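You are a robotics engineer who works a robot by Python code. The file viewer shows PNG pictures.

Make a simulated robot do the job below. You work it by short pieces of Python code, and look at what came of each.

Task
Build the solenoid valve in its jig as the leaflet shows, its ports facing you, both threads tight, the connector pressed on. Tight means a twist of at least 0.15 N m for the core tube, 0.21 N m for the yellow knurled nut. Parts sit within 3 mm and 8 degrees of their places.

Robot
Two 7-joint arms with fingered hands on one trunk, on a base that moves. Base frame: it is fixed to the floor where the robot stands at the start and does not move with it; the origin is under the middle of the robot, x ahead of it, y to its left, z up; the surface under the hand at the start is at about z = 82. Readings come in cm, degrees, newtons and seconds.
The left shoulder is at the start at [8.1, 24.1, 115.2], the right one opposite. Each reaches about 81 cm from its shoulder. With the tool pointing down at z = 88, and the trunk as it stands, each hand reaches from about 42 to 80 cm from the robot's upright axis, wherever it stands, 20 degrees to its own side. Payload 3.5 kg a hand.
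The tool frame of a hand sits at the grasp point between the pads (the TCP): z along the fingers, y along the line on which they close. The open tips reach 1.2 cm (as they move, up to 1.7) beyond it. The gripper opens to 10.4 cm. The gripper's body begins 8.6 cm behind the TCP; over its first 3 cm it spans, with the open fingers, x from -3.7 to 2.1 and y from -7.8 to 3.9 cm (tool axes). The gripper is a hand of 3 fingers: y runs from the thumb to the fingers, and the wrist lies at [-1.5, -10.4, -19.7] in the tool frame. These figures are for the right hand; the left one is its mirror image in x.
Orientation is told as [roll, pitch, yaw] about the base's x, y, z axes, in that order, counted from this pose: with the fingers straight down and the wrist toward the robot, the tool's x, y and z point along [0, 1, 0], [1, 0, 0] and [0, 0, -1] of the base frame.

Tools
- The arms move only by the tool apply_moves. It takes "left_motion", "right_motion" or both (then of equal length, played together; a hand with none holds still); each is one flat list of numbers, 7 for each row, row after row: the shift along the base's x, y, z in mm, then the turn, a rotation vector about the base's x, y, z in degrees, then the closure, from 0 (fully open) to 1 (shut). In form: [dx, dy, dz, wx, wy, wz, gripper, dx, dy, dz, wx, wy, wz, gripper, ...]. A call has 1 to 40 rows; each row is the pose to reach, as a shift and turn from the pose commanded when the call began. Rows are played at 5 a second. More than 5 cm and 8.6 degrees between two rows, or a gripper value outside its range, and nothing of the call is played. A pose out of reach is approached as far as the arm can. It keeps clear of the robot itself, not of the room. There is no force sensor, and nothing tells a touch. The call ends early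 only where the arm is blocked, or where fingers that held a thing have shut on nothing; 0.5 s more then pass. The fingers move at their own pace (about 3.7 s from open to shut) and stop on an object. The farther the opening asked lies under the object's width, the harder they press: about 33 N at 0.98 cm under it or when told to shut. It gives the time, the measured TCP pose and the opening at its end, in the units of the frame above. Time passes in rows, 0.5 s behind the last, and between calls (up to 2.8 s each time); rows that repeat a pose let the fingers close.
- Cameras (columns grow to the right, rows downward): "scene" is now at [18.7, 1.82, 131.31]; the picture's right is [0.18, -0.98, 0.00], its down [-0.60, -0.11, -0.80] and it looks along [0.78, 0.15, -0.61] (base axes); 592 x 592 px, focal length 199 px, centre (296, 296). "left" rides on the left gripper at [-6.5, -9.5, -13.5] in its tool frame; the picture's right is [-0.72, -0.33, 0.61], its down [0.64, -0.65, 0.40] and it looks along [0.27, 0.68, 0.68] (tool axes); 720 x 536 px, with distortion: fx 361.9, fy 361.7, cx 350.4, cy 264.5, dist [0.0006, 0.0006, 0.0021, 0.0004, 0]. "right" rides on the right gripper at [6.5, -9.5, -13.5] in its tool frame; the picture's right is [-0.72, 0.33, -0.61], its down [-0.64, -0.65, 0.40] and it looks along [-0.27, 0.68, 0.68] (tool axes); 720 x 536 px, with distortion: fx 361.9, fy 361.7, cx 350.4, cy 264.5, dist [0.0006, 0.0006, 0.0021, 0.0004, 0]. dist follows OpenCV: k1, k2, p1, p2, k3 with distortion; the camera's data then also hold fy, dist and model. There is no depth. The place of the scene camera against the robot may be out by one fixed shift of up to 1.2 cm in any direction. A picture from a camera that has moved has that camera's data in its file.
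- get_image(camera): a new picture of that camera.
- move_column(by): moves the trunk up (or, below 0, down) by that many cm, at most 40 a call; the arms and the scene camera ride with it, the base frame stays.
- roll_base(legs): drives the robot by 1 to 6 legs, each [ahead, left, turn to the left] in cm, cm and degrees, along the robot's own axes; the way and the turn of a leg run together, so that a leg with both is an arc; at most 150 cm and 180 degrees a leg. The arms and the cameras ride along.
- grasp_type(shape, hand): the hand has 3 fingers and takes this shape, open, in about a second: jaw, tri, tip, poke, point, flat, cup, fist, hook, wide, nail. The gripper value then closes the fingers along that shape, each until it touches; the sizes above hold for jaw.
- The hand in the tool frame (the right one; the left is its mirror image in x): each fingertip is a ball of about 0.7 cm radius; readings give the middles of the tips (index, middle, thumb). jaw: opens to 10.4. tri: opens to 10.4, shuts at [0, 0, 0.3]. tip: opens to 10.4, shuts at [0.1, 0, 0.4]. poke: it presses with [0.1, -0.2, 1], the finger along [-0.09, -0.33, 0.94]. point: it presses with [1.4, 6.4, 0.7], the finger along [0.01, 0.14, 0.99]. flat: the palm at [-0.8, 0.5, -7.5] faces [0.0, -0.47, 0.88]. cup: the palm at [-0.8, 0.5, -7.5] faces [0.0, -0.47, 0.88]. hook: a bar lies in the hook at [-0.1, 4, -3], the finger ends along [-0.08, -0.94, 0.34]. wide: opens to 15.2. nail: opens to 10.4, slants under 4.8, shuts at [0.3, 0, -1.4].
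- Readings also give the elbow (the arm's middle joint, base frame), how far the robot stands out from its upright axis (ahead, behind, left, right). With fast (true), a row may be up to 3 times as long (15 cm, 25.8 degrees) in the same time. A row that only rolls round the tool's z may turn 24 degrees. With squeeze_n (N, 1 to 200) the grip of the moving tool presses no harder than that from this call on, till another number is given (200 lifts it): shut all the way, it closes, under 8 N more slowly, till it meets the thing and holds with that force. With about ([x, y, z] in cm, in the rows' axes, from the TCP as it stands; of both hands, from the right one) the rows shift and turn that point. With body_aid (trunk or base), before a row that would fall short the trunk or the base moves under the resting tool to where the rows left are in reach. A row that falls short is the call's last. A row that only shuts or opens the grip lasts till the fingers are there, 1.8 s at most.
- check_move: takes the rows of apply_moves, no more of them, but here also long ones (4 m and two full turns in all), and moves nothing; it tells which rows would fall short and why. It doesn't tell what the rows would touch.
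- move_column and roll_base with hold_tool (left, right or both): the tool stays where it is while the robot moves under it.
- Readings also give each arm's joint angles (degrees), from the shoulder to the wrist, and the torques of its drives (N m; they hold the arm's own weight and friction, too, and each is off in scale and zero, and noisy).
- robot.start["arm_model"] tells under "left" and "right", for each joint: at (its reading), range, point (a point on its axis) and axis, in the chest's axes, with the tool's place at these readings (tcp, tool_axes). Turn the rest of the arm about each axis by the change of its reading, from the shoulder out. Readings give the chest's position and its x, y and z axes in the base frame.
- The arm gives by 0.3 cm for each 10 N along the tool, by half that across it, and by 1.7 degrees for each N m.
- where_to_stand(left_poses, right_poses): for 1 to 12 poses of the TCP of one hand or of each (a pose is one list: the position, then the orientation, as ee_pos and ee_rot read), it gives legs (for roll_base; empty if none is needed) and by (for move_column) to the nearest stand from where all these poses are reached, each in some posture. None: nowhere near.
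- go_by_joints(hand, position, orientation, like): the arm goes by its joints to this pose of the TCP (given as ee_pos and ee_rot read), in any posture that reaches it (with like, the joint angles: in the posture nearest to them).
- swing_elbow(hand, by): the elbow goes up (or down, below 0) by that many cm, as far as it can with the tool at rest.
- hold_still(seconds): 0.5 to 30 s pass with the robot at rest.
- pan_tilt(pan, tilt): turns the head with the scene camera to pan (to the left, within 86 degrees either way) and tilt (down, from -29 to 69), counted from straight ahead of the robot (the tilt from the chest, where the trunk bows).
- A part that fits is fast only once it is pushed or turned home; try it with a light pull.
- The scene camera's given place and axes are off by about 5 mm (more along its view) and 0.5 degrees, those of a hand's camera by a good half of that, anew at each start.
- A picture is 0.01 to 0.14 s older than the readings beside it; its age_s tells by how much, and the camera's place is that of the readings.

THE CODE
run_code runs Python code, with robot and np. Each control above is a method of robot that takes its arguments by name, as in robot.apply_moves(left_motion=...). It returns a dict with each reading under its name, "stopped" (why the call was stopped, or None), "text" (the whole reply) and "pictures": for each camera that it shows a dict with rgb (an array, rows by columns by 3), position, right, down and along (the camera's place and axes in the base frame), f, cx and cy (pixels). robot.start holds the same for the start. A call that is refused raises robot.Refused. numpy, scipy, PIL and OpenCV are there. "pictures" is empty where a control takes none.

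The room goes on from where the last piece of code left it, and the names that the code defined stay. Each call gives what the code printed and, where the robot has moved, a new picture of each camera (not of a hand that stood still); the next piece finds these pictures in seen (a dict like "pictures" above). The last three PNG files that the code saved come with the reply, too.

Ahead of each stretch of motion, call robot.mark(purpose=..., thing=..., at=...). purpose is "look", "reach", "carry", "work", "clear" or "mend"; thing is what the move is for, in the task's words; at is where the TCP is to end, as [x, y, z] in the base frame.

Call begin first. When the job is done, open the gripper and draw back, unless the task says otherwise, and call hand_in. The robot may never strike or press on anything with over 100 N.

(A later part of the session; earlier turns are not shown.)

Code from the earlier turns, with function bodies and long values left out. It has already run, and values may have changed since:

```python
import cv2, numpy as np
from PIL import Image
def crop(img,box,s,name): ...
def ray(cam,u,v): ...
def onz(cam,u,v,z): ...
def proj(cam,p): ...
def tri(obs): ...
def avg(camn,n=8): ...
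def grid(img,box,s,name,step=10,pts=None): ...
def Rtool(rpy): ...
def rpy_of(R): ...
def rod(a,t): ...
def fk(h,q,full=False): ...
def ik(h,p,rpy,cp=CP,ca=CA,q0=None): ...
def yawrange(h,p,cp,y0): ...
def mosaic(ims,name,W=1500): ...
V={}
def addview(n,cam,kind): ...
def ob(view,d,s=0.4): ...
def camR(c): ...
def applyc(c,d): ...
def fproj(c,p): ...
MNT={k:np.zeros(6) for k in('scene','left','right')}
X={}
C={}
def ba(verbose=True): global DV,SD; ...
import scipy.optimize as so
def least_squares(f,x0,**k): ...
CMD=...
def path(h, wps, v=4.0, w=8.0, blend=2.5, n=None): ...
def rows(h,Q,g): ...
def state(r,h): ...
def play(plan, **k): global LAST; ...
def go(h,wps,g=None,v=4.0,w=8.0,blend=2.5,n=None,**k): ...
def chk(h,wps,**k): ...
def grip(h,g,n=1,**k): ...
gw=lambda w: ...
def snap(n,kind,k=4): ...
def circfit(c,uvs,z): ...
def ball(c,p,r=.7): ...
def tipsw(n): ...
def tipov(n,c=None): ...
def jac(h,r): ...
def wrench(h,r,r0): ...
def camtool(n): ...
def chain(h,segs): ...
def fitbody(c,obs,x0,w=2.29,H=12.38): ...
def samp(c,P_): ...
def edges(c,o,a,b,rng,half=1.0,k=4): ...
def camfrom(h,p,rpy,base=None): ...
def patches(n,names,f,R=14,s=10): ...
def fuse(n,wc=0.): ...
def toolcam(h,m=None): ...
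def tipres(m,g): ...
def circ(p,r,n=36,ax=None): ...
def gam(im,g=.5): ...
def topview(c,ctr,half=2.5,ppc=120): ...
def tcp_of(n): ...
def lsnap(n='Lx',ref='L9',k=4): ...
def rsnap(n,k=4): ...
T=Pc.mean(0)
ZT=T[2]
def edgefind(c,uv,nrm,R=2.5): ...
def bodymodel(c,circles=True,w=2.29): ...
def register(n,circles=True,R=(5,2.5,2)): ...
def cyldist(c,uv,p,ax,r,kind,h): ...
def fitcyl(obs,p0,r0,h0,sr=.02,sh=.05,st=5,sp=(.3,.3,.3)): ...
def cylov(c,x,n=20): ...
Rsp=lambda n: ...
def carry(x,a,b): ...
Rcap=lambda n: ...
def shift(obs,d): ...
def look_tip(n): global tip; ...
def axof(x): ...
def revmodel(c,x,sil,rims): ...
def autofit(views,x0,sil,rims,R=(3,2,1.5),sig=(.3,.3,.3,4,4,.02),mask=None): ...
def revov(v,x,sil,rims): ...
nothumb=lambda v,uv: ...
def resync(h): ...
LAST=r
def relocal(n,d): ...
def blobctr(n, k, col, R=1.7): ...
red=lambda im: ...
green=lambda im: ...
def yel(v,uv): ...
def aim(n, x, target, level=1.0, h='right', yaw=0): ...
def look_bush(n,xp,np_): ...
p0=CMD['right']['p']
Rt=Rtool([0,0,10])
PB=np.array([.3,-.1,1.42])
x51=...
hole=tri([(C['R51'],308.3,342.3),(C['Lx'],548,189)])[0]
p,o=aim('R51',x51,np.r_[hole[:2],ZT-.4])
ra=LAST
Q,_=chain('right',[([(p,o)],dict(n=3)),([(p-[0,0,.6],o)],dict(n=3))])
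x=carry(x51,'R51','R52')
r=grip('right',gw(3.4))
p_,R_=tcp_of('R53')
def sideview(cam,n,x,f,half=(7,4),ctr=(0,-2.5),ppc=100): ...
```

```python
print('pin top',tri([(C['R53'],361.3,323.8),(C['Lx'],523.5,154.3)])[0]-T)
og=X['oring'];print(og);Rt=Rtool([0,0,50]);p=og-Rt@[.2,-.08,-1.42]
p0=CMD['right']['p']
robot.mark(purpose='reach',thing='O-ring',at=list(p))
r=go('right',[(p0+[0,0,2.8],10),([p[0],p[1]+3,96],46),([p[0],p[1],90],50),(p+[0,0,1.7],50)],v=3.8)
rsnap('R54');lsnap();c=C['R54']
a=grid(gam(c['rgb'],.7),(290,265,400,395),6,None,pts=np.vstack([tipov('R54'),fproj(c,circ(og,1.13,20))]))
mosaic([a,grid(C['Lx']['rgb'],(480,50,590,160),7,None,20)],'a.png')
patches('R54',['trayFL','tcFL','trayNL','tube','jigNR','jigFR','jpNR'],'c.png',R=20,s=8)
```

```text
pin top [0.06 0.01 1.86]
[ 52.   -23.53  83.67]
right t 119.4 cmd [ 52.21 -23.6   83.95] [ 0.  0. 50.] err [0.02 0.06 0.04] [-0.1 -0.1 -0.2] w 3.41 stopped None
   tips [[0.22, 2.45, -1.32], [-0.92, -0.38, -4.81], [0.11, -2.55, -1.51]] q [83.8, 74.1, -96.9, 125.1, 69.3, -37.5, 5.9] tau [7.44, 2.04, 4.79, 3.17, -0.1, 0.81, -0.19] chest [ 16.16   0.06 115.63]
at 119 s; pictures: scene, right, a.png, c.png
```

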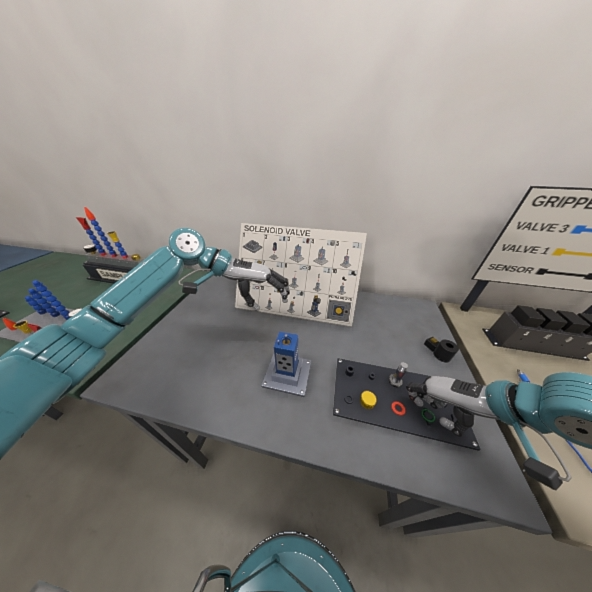

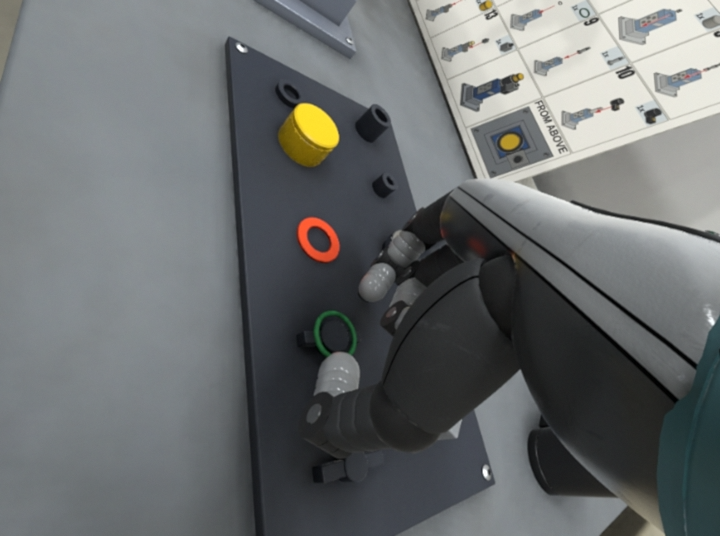

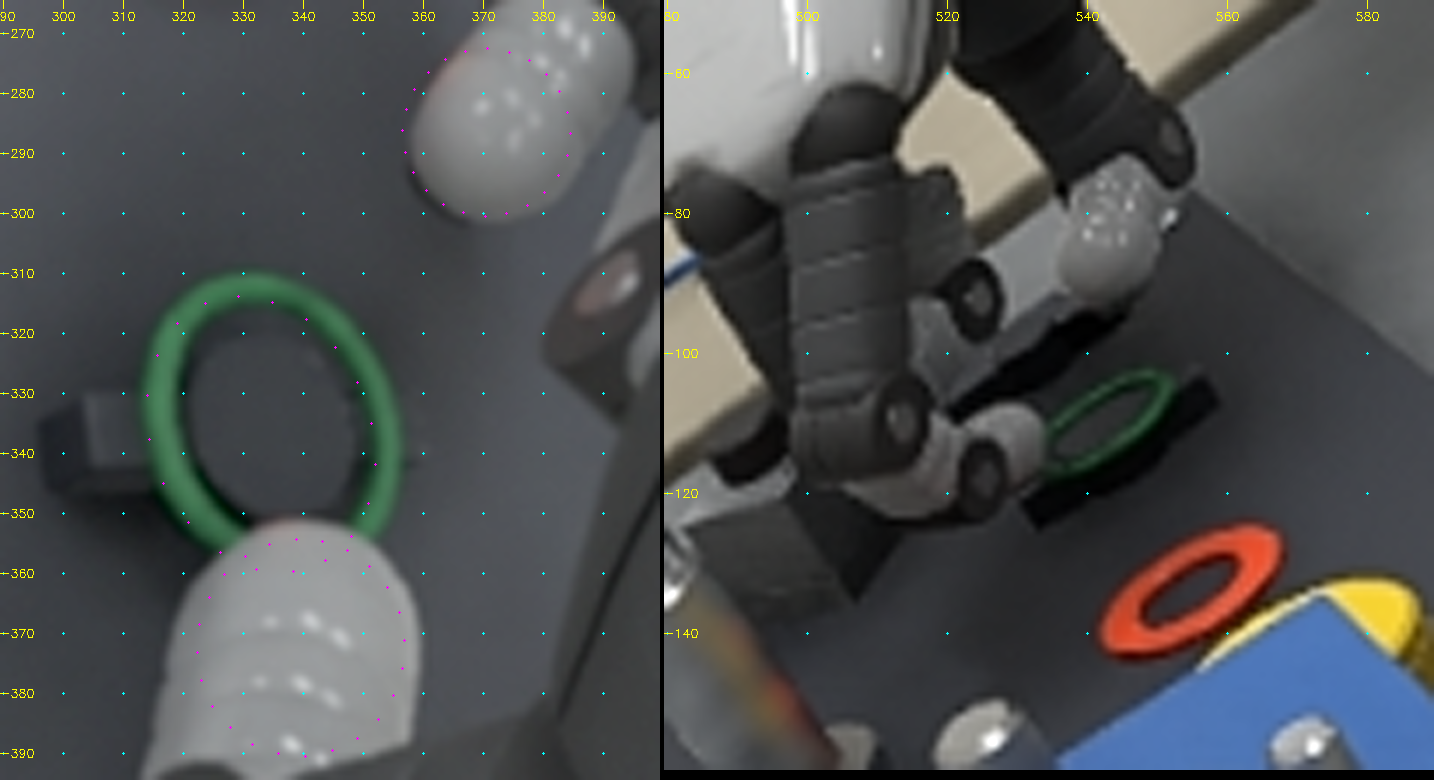

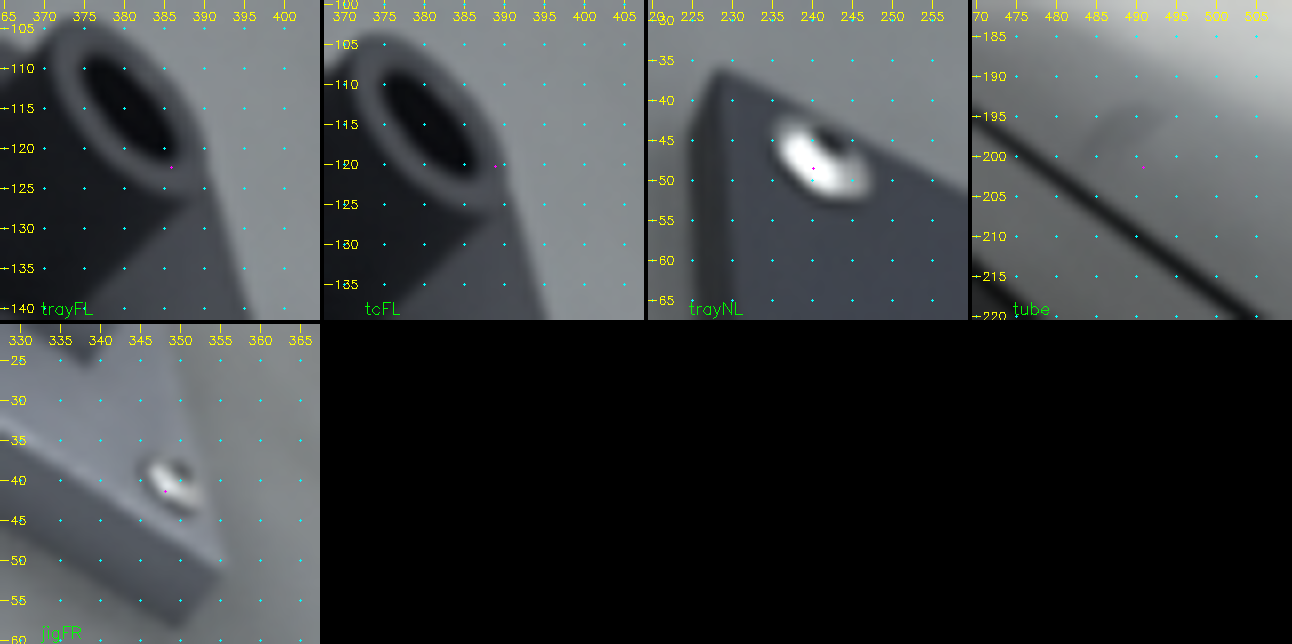

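```python
relocal('R54',{'trayNL':(241.2,47.3),'jigFR':(349,40.5),'trayNR':(486.5,471),'oring':(335,335.3)})
print(tcp_of('R54'), X['oring'], V['R54']['ee'], V['R54']['tips'])
c=C['R54']
pts=np.vstack([fproj(c,circ(X['oring'],1.25)),tipov('R54')])
grid(gam(c['rgb'],.7),(230,230,450,440),5,'a.png',step=20,pts=pts)
Image.fromarray(c['rgb']).save('b.png')
```

```text
relocal [-4.23  0.94 -1.78 -0.36  2.35  5.79] [ 30.14   4.67   5.09  -2.28 -81.14  25.41  68.44 -31.77]
(array([ 48.21, -24.27,  82.43]), array([[-0.7 ,  0.71,  0.01],
       [ 0.71,  0.7 ,  0.06],
       [ 0.04,  0.05, -1.  ]])) [ 52.   -23.53  83.67] (array([ 52.23, -23.54,  83.99]), array([-0.1, -0.1, 49.8])) [[ 0.22  2.45 -1.32]
 [-0.92 -0.38 -4.81]
 [ 0.11 -2.55 -1.51]]
at 119 s; pictures: a.png, b.png
```

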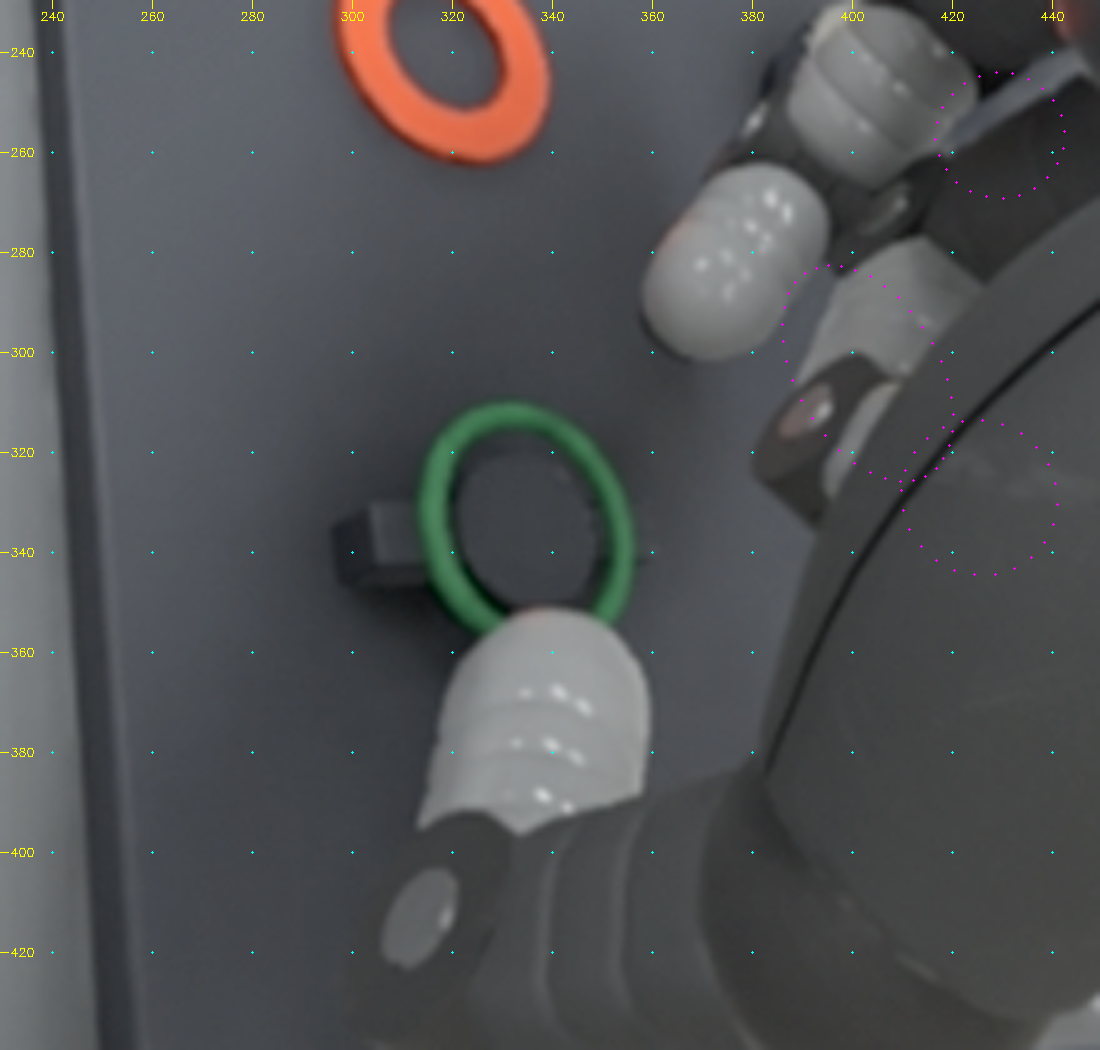

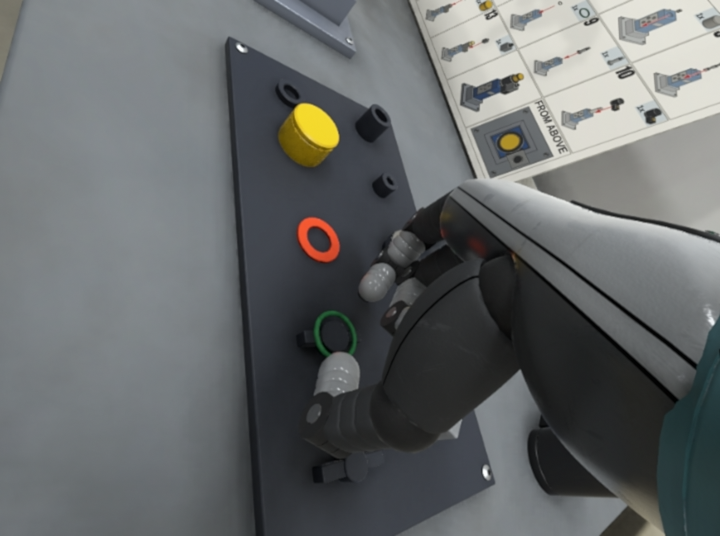

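```python
C['R54']=applyc(V['R54'],MNT['right']);fuse('R54');c=C['R54']
for k in X: 
    uv=fproj(c,X[k])[0]
    if 0<uv[0]<720 and 0<uv[1]<536: print(k,X[k],uv)
print(tcp_of('R54'))
```

```text
bush [ 58.73 -22.24  83.51] [413.7  310.23]
cap [56.08 -6.7  83.71] [332.65 103.8 ]
coil [ 70.62 -33.62  86.8 ] [614.6  458.11]
coilpin [ 73.74 -31.54  84.97] [587.2  418.05]
conn [ 56.63 -27.41  86.41] [459.5  395.19]
g22 [83.33 16.31 90.61] [494.58   7.93]
g31 [87.39  8.09 98.31] [597.05  14.72]
g32 [82.96  8.24 90.64] [516.79  49.93]
g41 [88.05  0.4  97.55] [623.2   70.49]
g42 [82.68  0.24 90.6 ] [541.76  98.65]
jigFR [61.06  4.   83.  ] [348.15  41.32]
jpFR [61.79  3.17 82.86] [355.02  52.34]
nut [ 52.96 -10.89  84.78] [315.6  125.23]
oring [ 52.   -23.53  83.67] [333.6  336.24]
pin [ 59.57 -12.67  86.1 ] [410.81 163.44]
sBR [77.48 -8.5  82.44] [481.98 192.9 ]
spool [59.8  -7.09 90.79] [442.26  52.27]
spring [ 55.68 -21.69  84.38] [386.81 296.43]
tcFL [63.95 -3.99 82.67] [388.82 120.25]
trayFL [63.14 -4.73 82.84] [385.91 122.41]
trayFR [ 61.81 -32.07  82.84] [484.85 472.7 ]
trayNL [49.77 -4.1  82.84] [240.15  48.55]
tube [ 59.31 -18.28  90.22] [490.89 201.43]
washer [ 52.77 -17.78  82.97] [317.09 239.26]
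(array([ 52.23, -23.54,  83.99]), array([[-0.76,  0.65,  0.  ],
       [ 0.65,  0.76,  0.  ],
       [-0.  ,  0.  , -1.  ]]))
at 119 s; pictures: none, as the robot has not moved
```

```python
relocal('R54',{'trayNL':(241.2,47.3),'jigFR':(349,40.5),'trayFR':(486.5,471),'oring':(335,335.3)})
p_,R_=tcp_of('R54');print(p_,rpy_of(R_))
c=C['R54']
pts=np.vstack([fproj(c,circ(X['oring'],1.25)),tipov('R54',applyc(V['R54'],MNT['right']))])
grid(gam(c['rgb'],.7),(280,250,420,400),7,'a.png',step=20,pts=pts)
pc=p_+R_@np.array([0.2,-0.06,-1.42]);print('pinch centre',pc,'delta',X['oring']-pc)
```

```text
relocal [-0.07  0.05  0.   -0.03 -0.02  0.02] [-0.01  0.18 -0.09 -0.06 -0.32  0.5   0.15 -0.38]
[ 52.18 -23.58  83.92] [-0.05 -0.11 49.75]
pinch centre [ 51.98 -23.5   85.34] delta [ 0.02 -0.03 -1.66]
at 119 s; pictures: a.png
```

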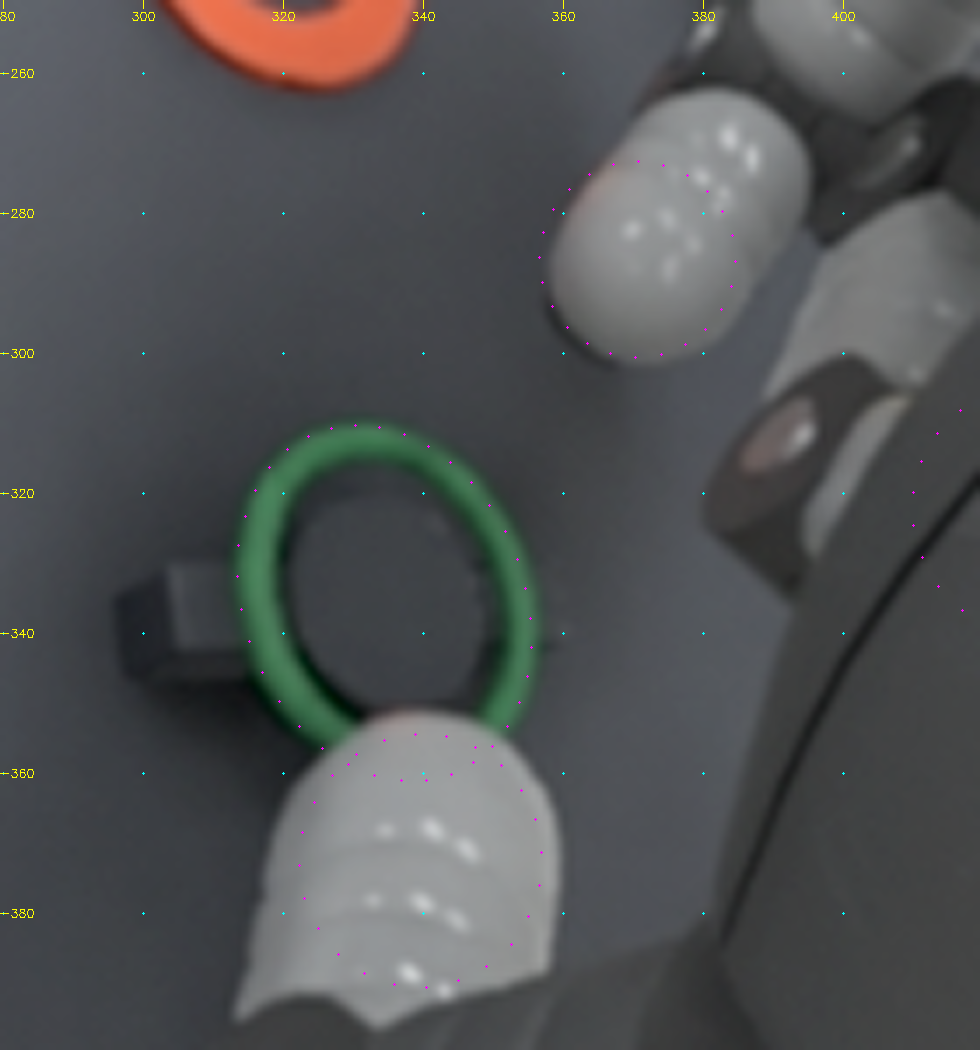

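```python
p=CMD['right']['p']+[0.02,-0.03,-1.6]
robot.mark(purpose='reach',thing='green O-ring',at=p.tolist())
go('right',[(p,None)],v=.7)
rsnap('R55')
grip('right',1.0,n=2,squeeze_n=3)
c=rsnap('R56')
mosaic([grid(gam(C[n]['rgb'],.7),(290,240,420,390),5,None,step=20,pts=fproj(C[n],circ(X['oring'],1.25))) for n in ('R55','R56')],'a.png')
```

```text
right t 120.5 cmd [ 52.23 -23.63  82.35] [ 0.  0. 50.] err [-0.03  0.1   0.09] [-0.2 -0.1 -0.2] w 3.41 stopped None
   tips [[0.22, 2.45, -1.32], [-0.92, -0.38, -4.81], [0.11, -2.55, -1.51]] q [85.4, 73.1, -101.5, 123.9, 66.8, -34.7, 7.4] tau [7.22, 2.53, 4.84, 2.81, -0.14, 0.87, -0.14] chest [ 16.18   0.06 115.55]
right t 121.8 cmd [ 52.23 -23.63  82.35] [ 0.  0. 50.] err [-0.06  0.06  0.14] [-0.2 -0.1 -0.3] w 1.99 stopped None
   tips [[0.27, 1.6, -1.38], [-0.83, -0.33, -5.14], [0.19, -1.85, -1.54]] q [85.4, 73.2, -101.4, 123.9, 66.9, -34.8, 7.3] tau [7.49, 2.2, 4.79, 3.0, 0.03, 0.69, -0.26] chest [ 16.16   0.06 115.55]
at 122 s; pictures: scene, right, a.png
```

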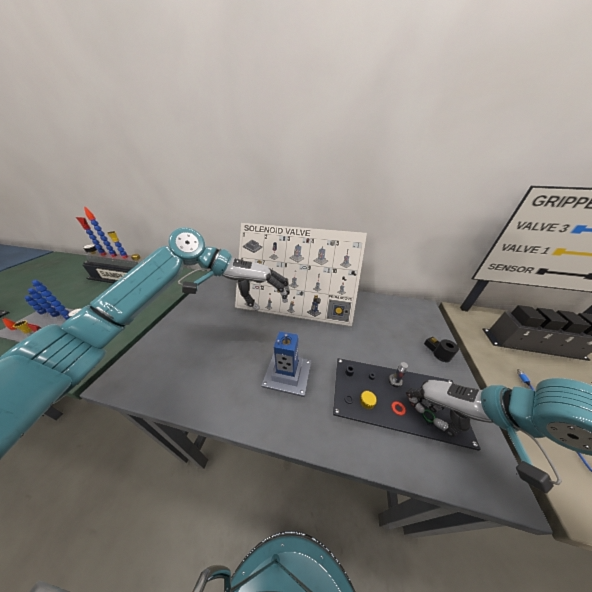

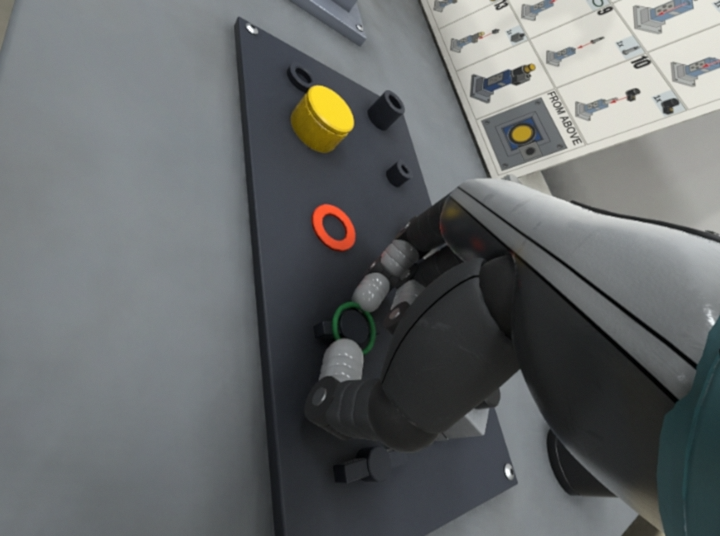

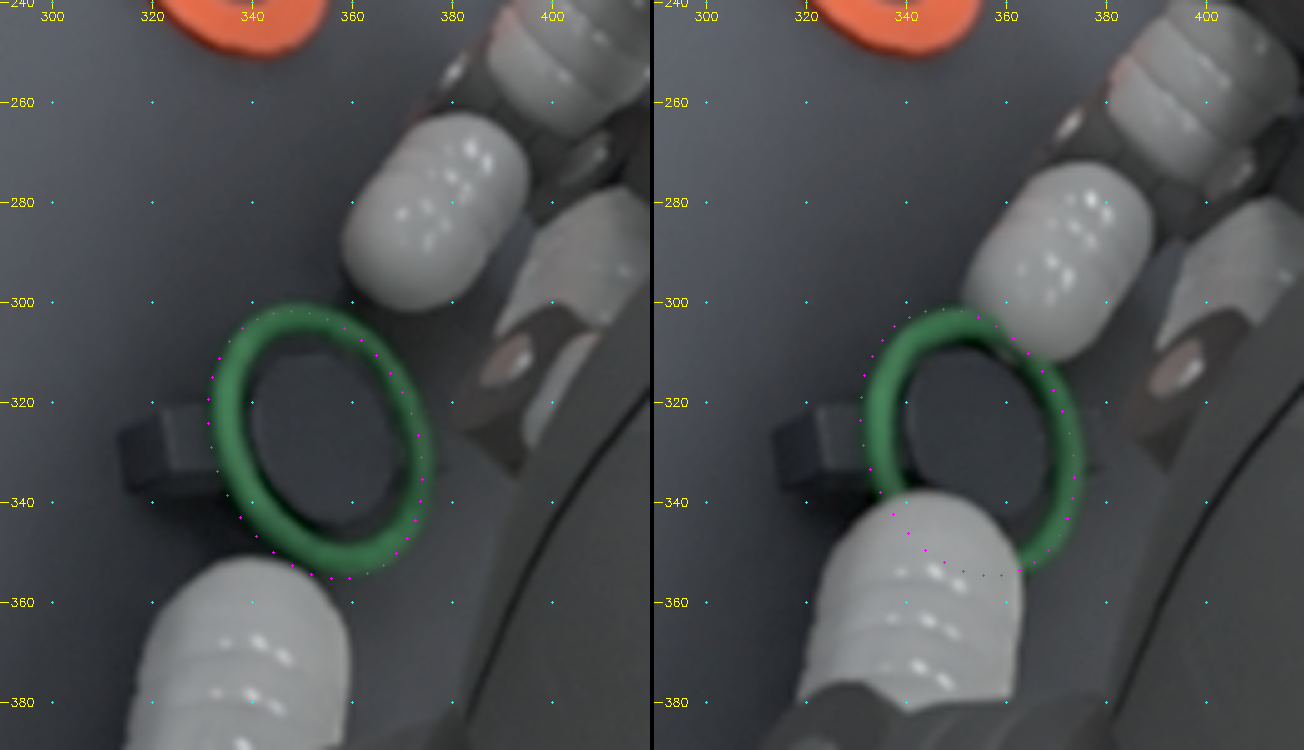

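```python
p=CMD['right']['p']+[0,0,3.0]
robot.mark(purpose='carry',thing='green O-ring',at=[57.1,8.65,95.0])
go('right',[(p,None)],v=.8)
c=rsnap('R57')
mosaic([grid(gam(C[n]['rgb'],.7),(290,240,420,390),5,None,step=20) for n in ('R56','R57')],'a.png')
```

```text
right t 123.3 cmd [ 52.23 -23.63  85.35] [ 0.  0. 50.] err [0.06 0.09 0.12] [-0.2 -0.2 -0.2] w 1.91 stopped None
   tips [[0.27, 1.6, -1.38], [-0.79, -0.39, -5.35], [0.19, -1.85, -1.54]] q [88.5, 74.6, -99.0, 126.1, 71.6, -38.7, 5.8] tau [7.47, 1.55, 5.12, 2.15, 0.1, 0.62, -0.26] chest [ 16.18   0.06 115.55]
at 123 s; pictures: scene, right, a.png
```

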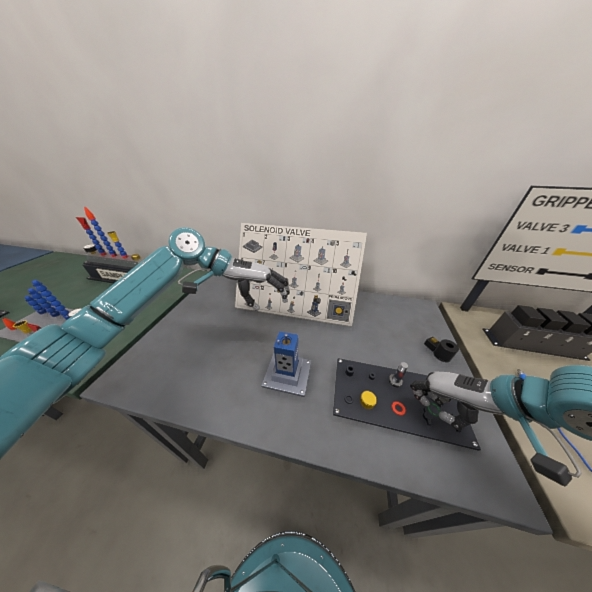

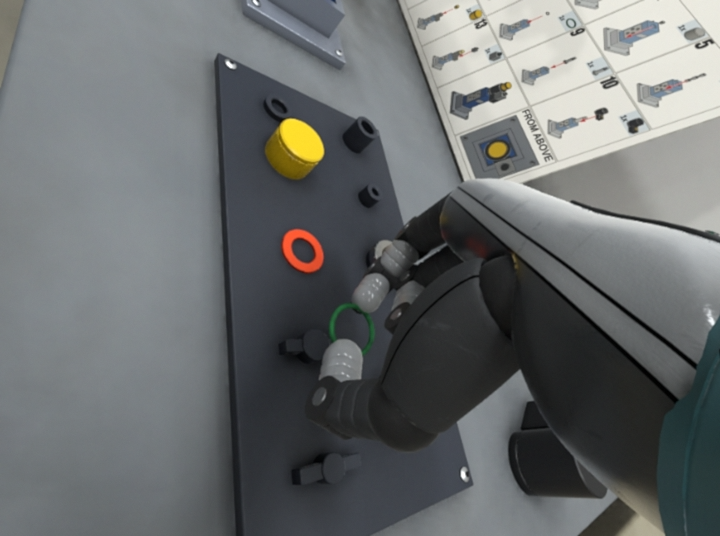

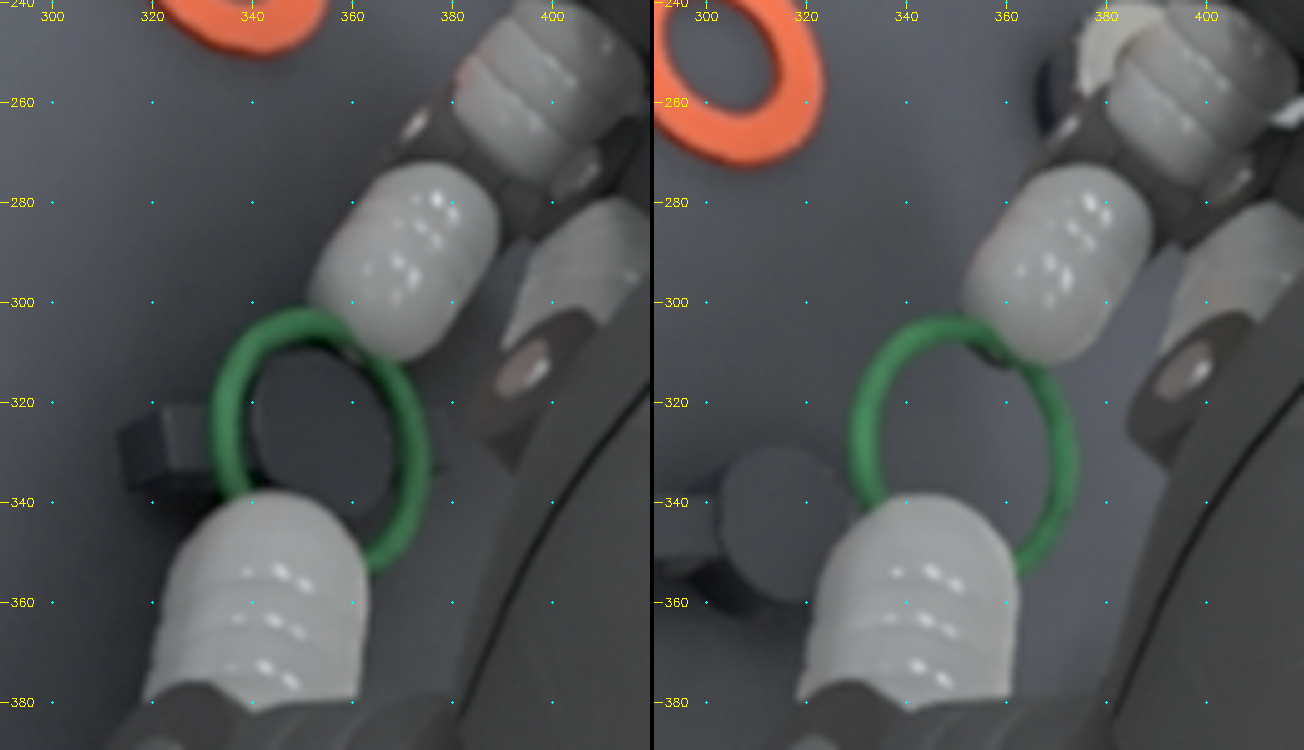

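```python
pg=np.r_[T[:2],97.3]-Rtool([0,0,10])@np.array([0.22,-0.13,0])
robot.mark(purpose='carry',thing='green O-ring',at=[pg[0],pg[1],94.9])
go('right',[([52.2,-22.5,93.0],42),([55.5,-2,100],18),([pg[0],pg[1],99.6],10),(pg,10)],v=3.5,blend=3)
c=rsnap('R58');register('R58',circles=False);cl=lsnap()
print(tcp_of('R58')[0]-T)
mosaic([grid(gam(c['rgb'],.7),(270,250,420,410),5,None,step=20),grid(gam(cl['rgb'],.7),(490,110,610,220),6,None,step=20)],'a.png')
```

```text
right t 126.6 cmd [57.27  8.64 97.3 ] [ 0.  0. 10.] err [-0.08 -0.1   0.05] [-0.2 -0.2  0.2] w 1.91 stopped None
   tips [[0.32, 1.55, -1.4], [-0.79, -0.39, -5.35], [0.19, -1.85, -1.54]] q [104.5, 2.7, -90.9, 101.2, 57.1, -87.8, 89.3] tau [11.35, 1.37, 5.5, 1.08, -0.66, 0.25, -0.14] chest [ 16.16  -0.01 115.58]
R58 reg [-0.03  0.01  0.   -0.02 -0.02  0.01] n 108 inl 105 med 0.10
[ 0.05 -0.25  1.83]
at 127 s; pictures: scene, right, a.png
```

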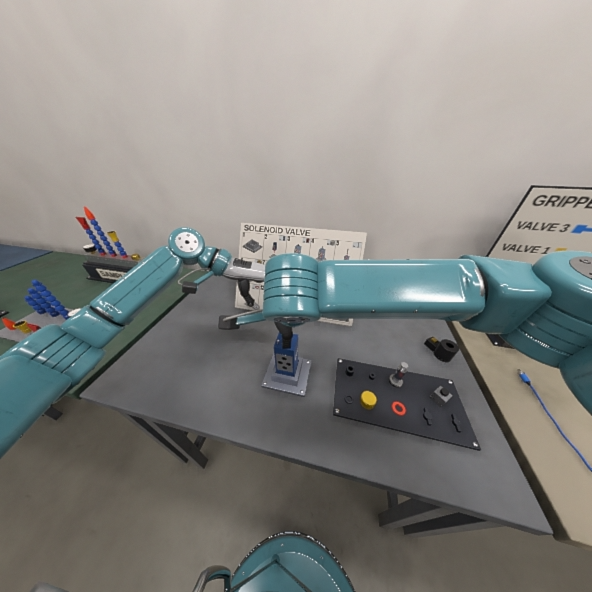

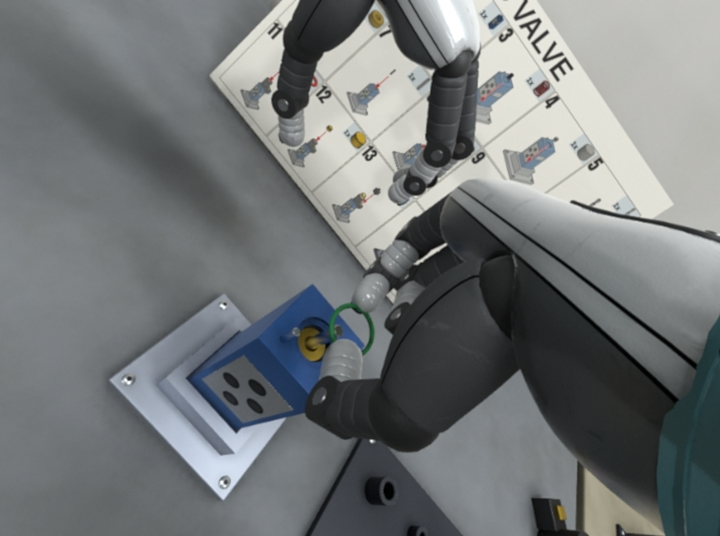

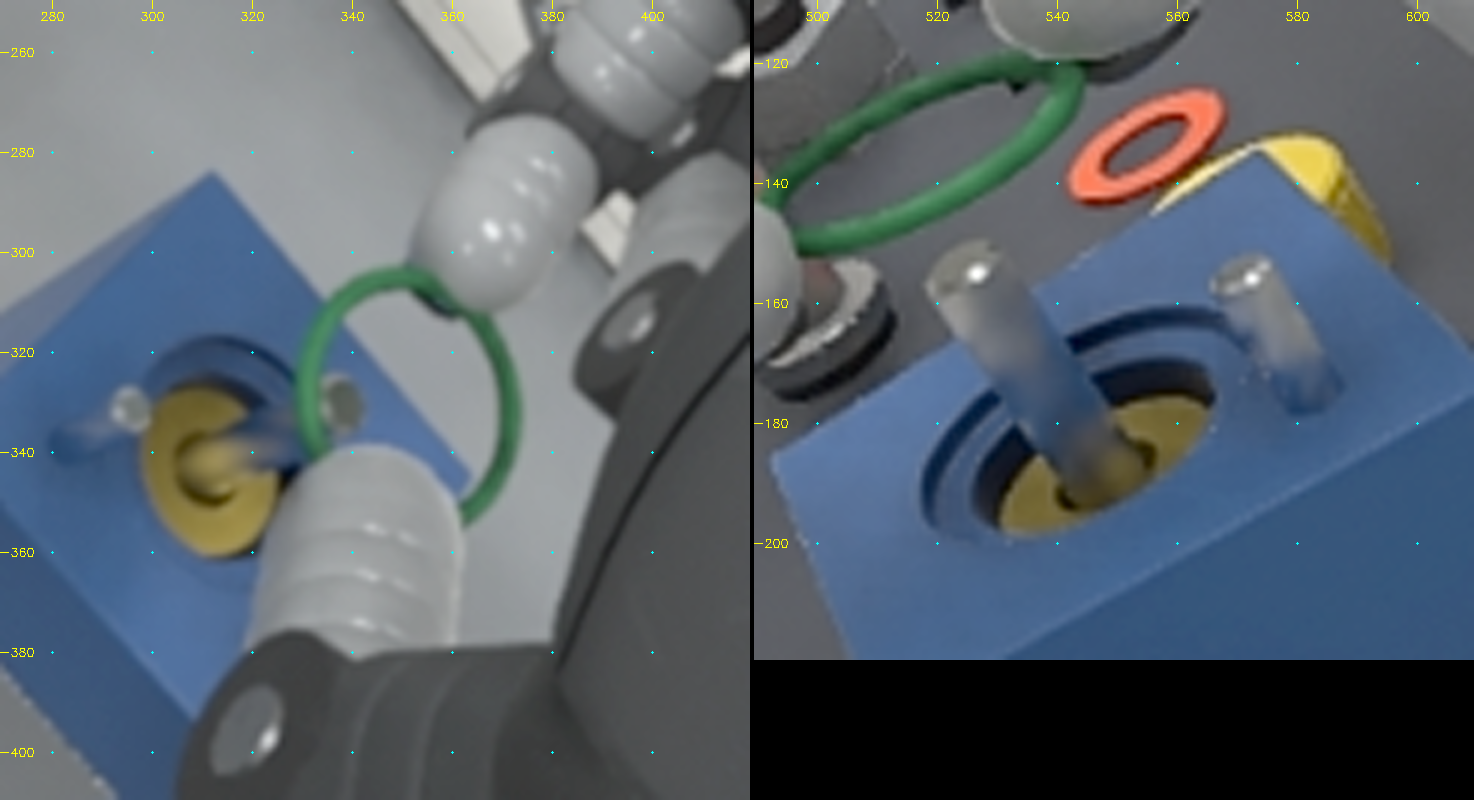

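```python
def greenpx(c,ctr,R=45):
    u0,v0=fproj(c,ctr)[0];im=c['rgb'].astype(float)
    m=(im[...,1]>im[...,0]*1.35)&(im[...,1]>im[...,2]*1.15)
    v,u=np.nonzero(m);k=(abs(u-u0)<R)&(abs(v-v0)<R);return np.c_[u[k],v[k]]
def ringfit(views,p0,R=1.14):
    px={v:greenpx(C[v],p0) for v in views}
    def f(x):
        P=circ(x[:3],x[5],240,axof(x));out=[]
        for v in views:
            uv=fproj(C[v],P);d=px[v][:,None]-uv[None];i=np.argmin((d**2).sum(2),1);t=uv[(i+1)%240]-uv[i-1];t/=np.linalg.norm(t,axis=1)[:,None]
            dd=px[v]-uv[i];out.append(dd[:,0]*t[:,1]-dd[:,1]*t[:,0])
        return np.r_[np.concatenate(out),(x[5]-R)/.02]
    o=so.least_squares(f,np.r_[p0,0,0,R],diff_step=None,x_scale=[.1,.1,.1,2,2,.05]);x=o.x
    print('ring-T',np.round(x[:3]-T,3).tolist(),'lean',x[3:5],'R %.3f'%x[5],'rms',np.sqrt(np.mean(o.fun**2)),{v:len(px[v]) for v in views});return x
register('Lx',circles=False)
xr=ringfit(['R58','Lx'],T+[0,0,2.9])
p_,R_=tcp_of('R58');print('in tool',R_.T@(xr[:3]-p_))
grid(gam(cl['rgb'],.7),(420,40,620,220),6,'a.png',step=20,pts=np.vstack([fproj(C['Lx'],circ(xr[:3],xr[5],48,axof(xr))),fproj(C['Lx'],circ(xr[:3]+[0.06,0,1.5],.3,16))]))
```

```text
Lx reg [ 0.02 -0.14  0.11 -0.31  0.16  0.23] n 116 inl 113 med 0.11
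ring-T [-0.107, -0.222, 2.808] lean [-9.58 -4.64] R 1.163 rms 1.5163259428067364 {'R58': 454, 'Lx': 623}
in tool [ 0.05 -0.14 -0.98]
at 127 s; pictures: a.png
```

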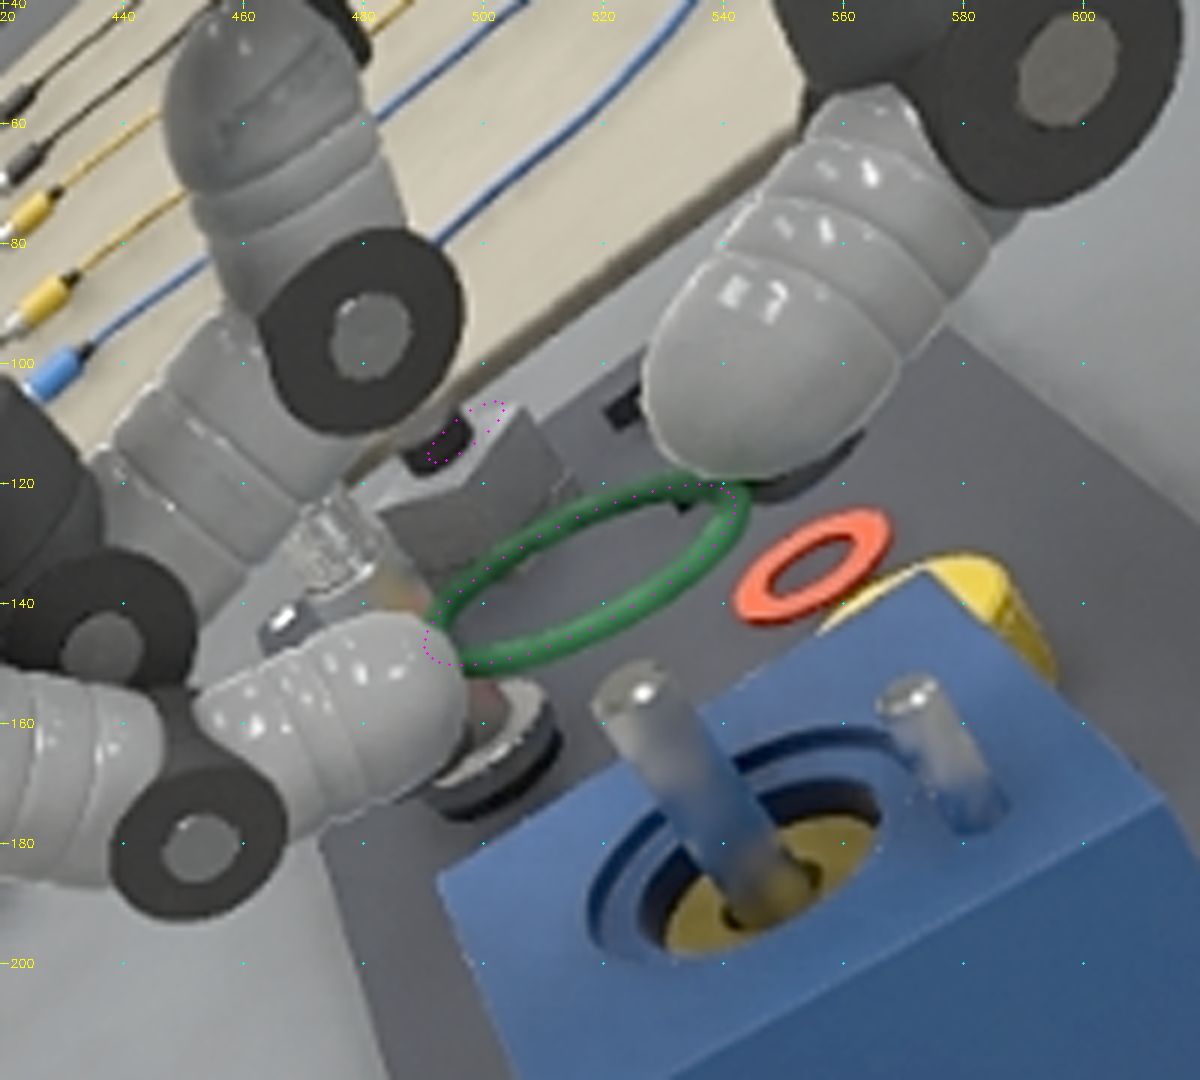

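```python
pc,o=aim('R58',xr,T+[0,0,0.65],level=0)
pc=pc+[-0.03,-0.03,0]
p0=CMD['right']['p']
go('right',[(np.r_[pc[:2],p0[2]-0.7],None),(pc,None)],v=.7,blend=.4)
c=rsnap('R59');register('R59',circles=False);cl=lsnap();register('Lx',circles=False)
xr=ringfit(['R59','Lx'],T+[0,0,.65])
p_,R_=tcp_of('R59');print('in tool',R_.T@(xr[:3]-p_),p_-T)
mosaic([grid(gam(c['rgb'],.7),(290,250,420,390),5,None,step=20),grid(gam(cl['rgb'],.7),(470,110,610,230),6,None,step=20)],'a.png')
```

```text
right t 127.9 cmd [57.35  8.83 95.14] [ 0.  0. 10.] err [-0.09 -0.06 -0.16] [-0.2 -0.2  0.2] w 1.91 stopped None
   tips [[0.32, 1.55, -1.4], [-0.79, -0.39, -5.35], [0.19, -1.85, -1.54]] q [102.1, 2.1, -92.8, 100.5, 54.4, -86.5, 90.2] tau [11.32, 0.41, 5.37, 1.38, -0.66, 0.21, -0.15] chest [ 16.15   0.   115.58]
R59 reg [-0.01 -0.06 -0.14 -0.07 -0.02 -0.01] n 104 inl 89 med 0.11
Lx reg [ 0.02 -0.01 -0.   -0.    0.    0.01] n 84 inl 75 med 0.09
ring-T [-0.013, 0.129, 0.595] lean [-8.58 -3.98] R 1.134 rms 1.684949942779741 {'R59': 442, 'Lx': 491}
in tool [ 0.08 -0.15 -1.03] [ 0.16  0.08 -0.43]
at 128 s; pictures: scene, right, a.png
```

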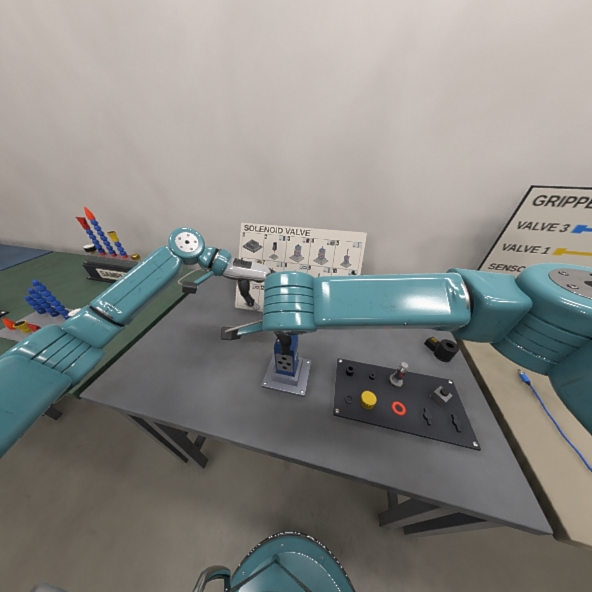

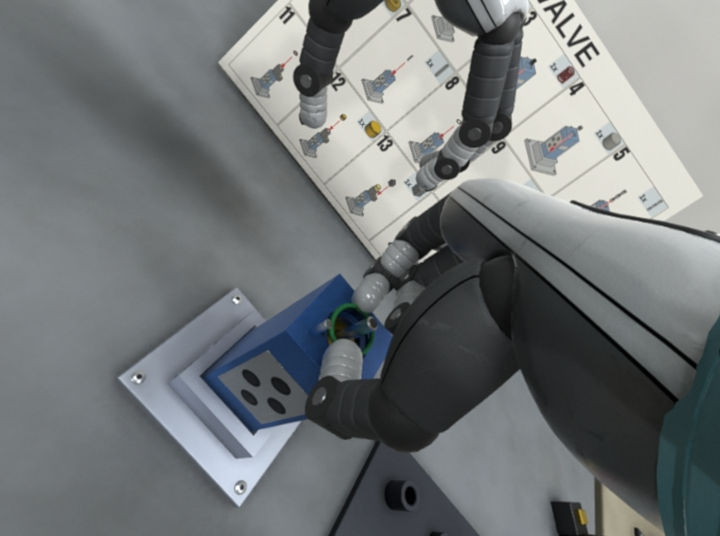

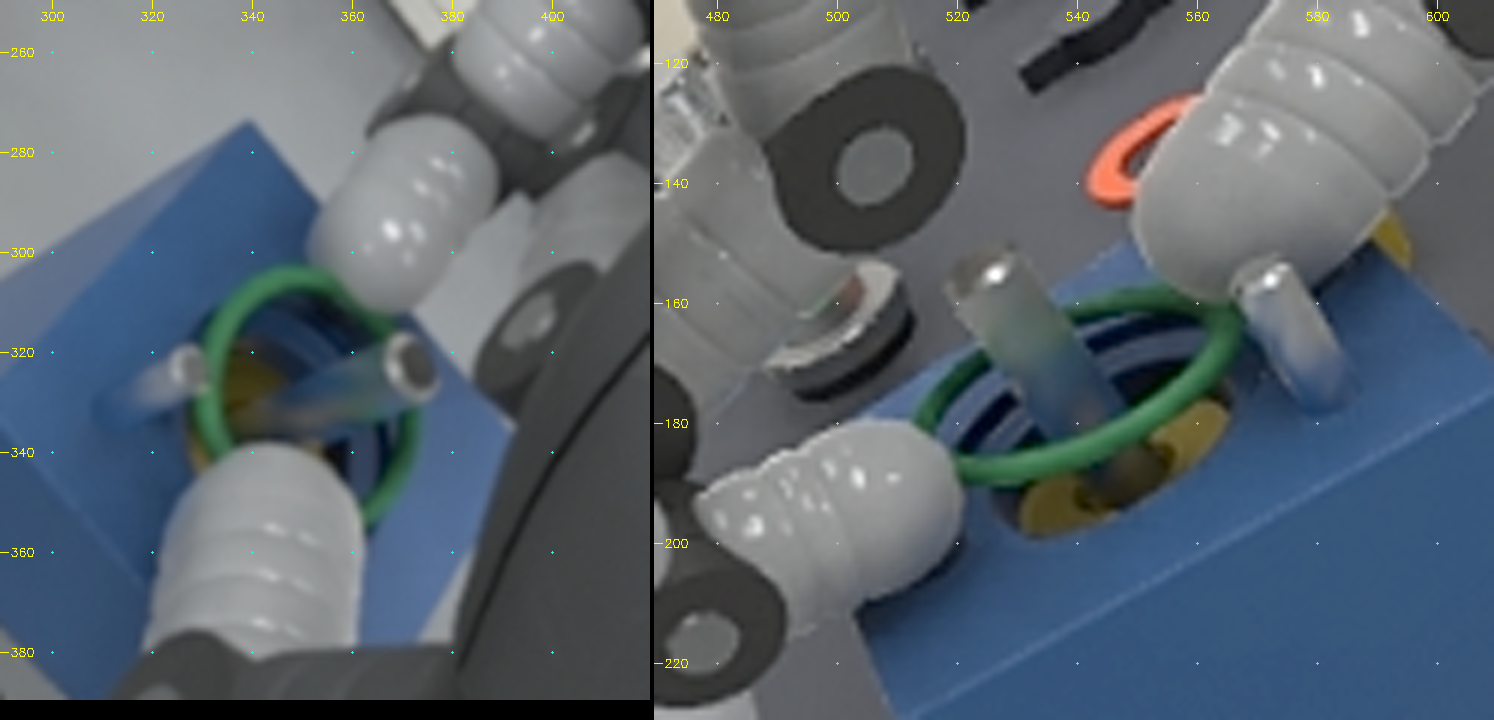

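```python
fuse('R59');print(tcp_of('R59')[0]-T)
tg=register('R59',circles=False,R=(2.5,2,1.5));print(tcp_of('R59')[0]-T)
xr=ringfit(['R59','Lx'],T+[0,0,.65])
c=C['R59']
names=[k for k in X if k[:2] in('ji','jp','jo')]
pts=np.vstack([fproj(c,bodymodel(c,False)[0])]+[fproj(c,X[k]) for k in names])
grid(c['rgb'],(110,260,400,515),5,'a.png',step=50,pts=pts)
```

```text
[ 0.25  0.02 -0.53]
R59 reg [-0.01 -0.06 -0.15 -0.08 -0.02 -0.01] n 99 inl 93 med 0.10
[ 0.15  0.08 -0.43]
ring-T [-0.012, 0.129, 0.595] lean [-8.58 -3.99] R 1.134 rms 1.6852424327551212 {'R59': 442, 'Lx': 491}
at 128 s; pictures: a.png
```

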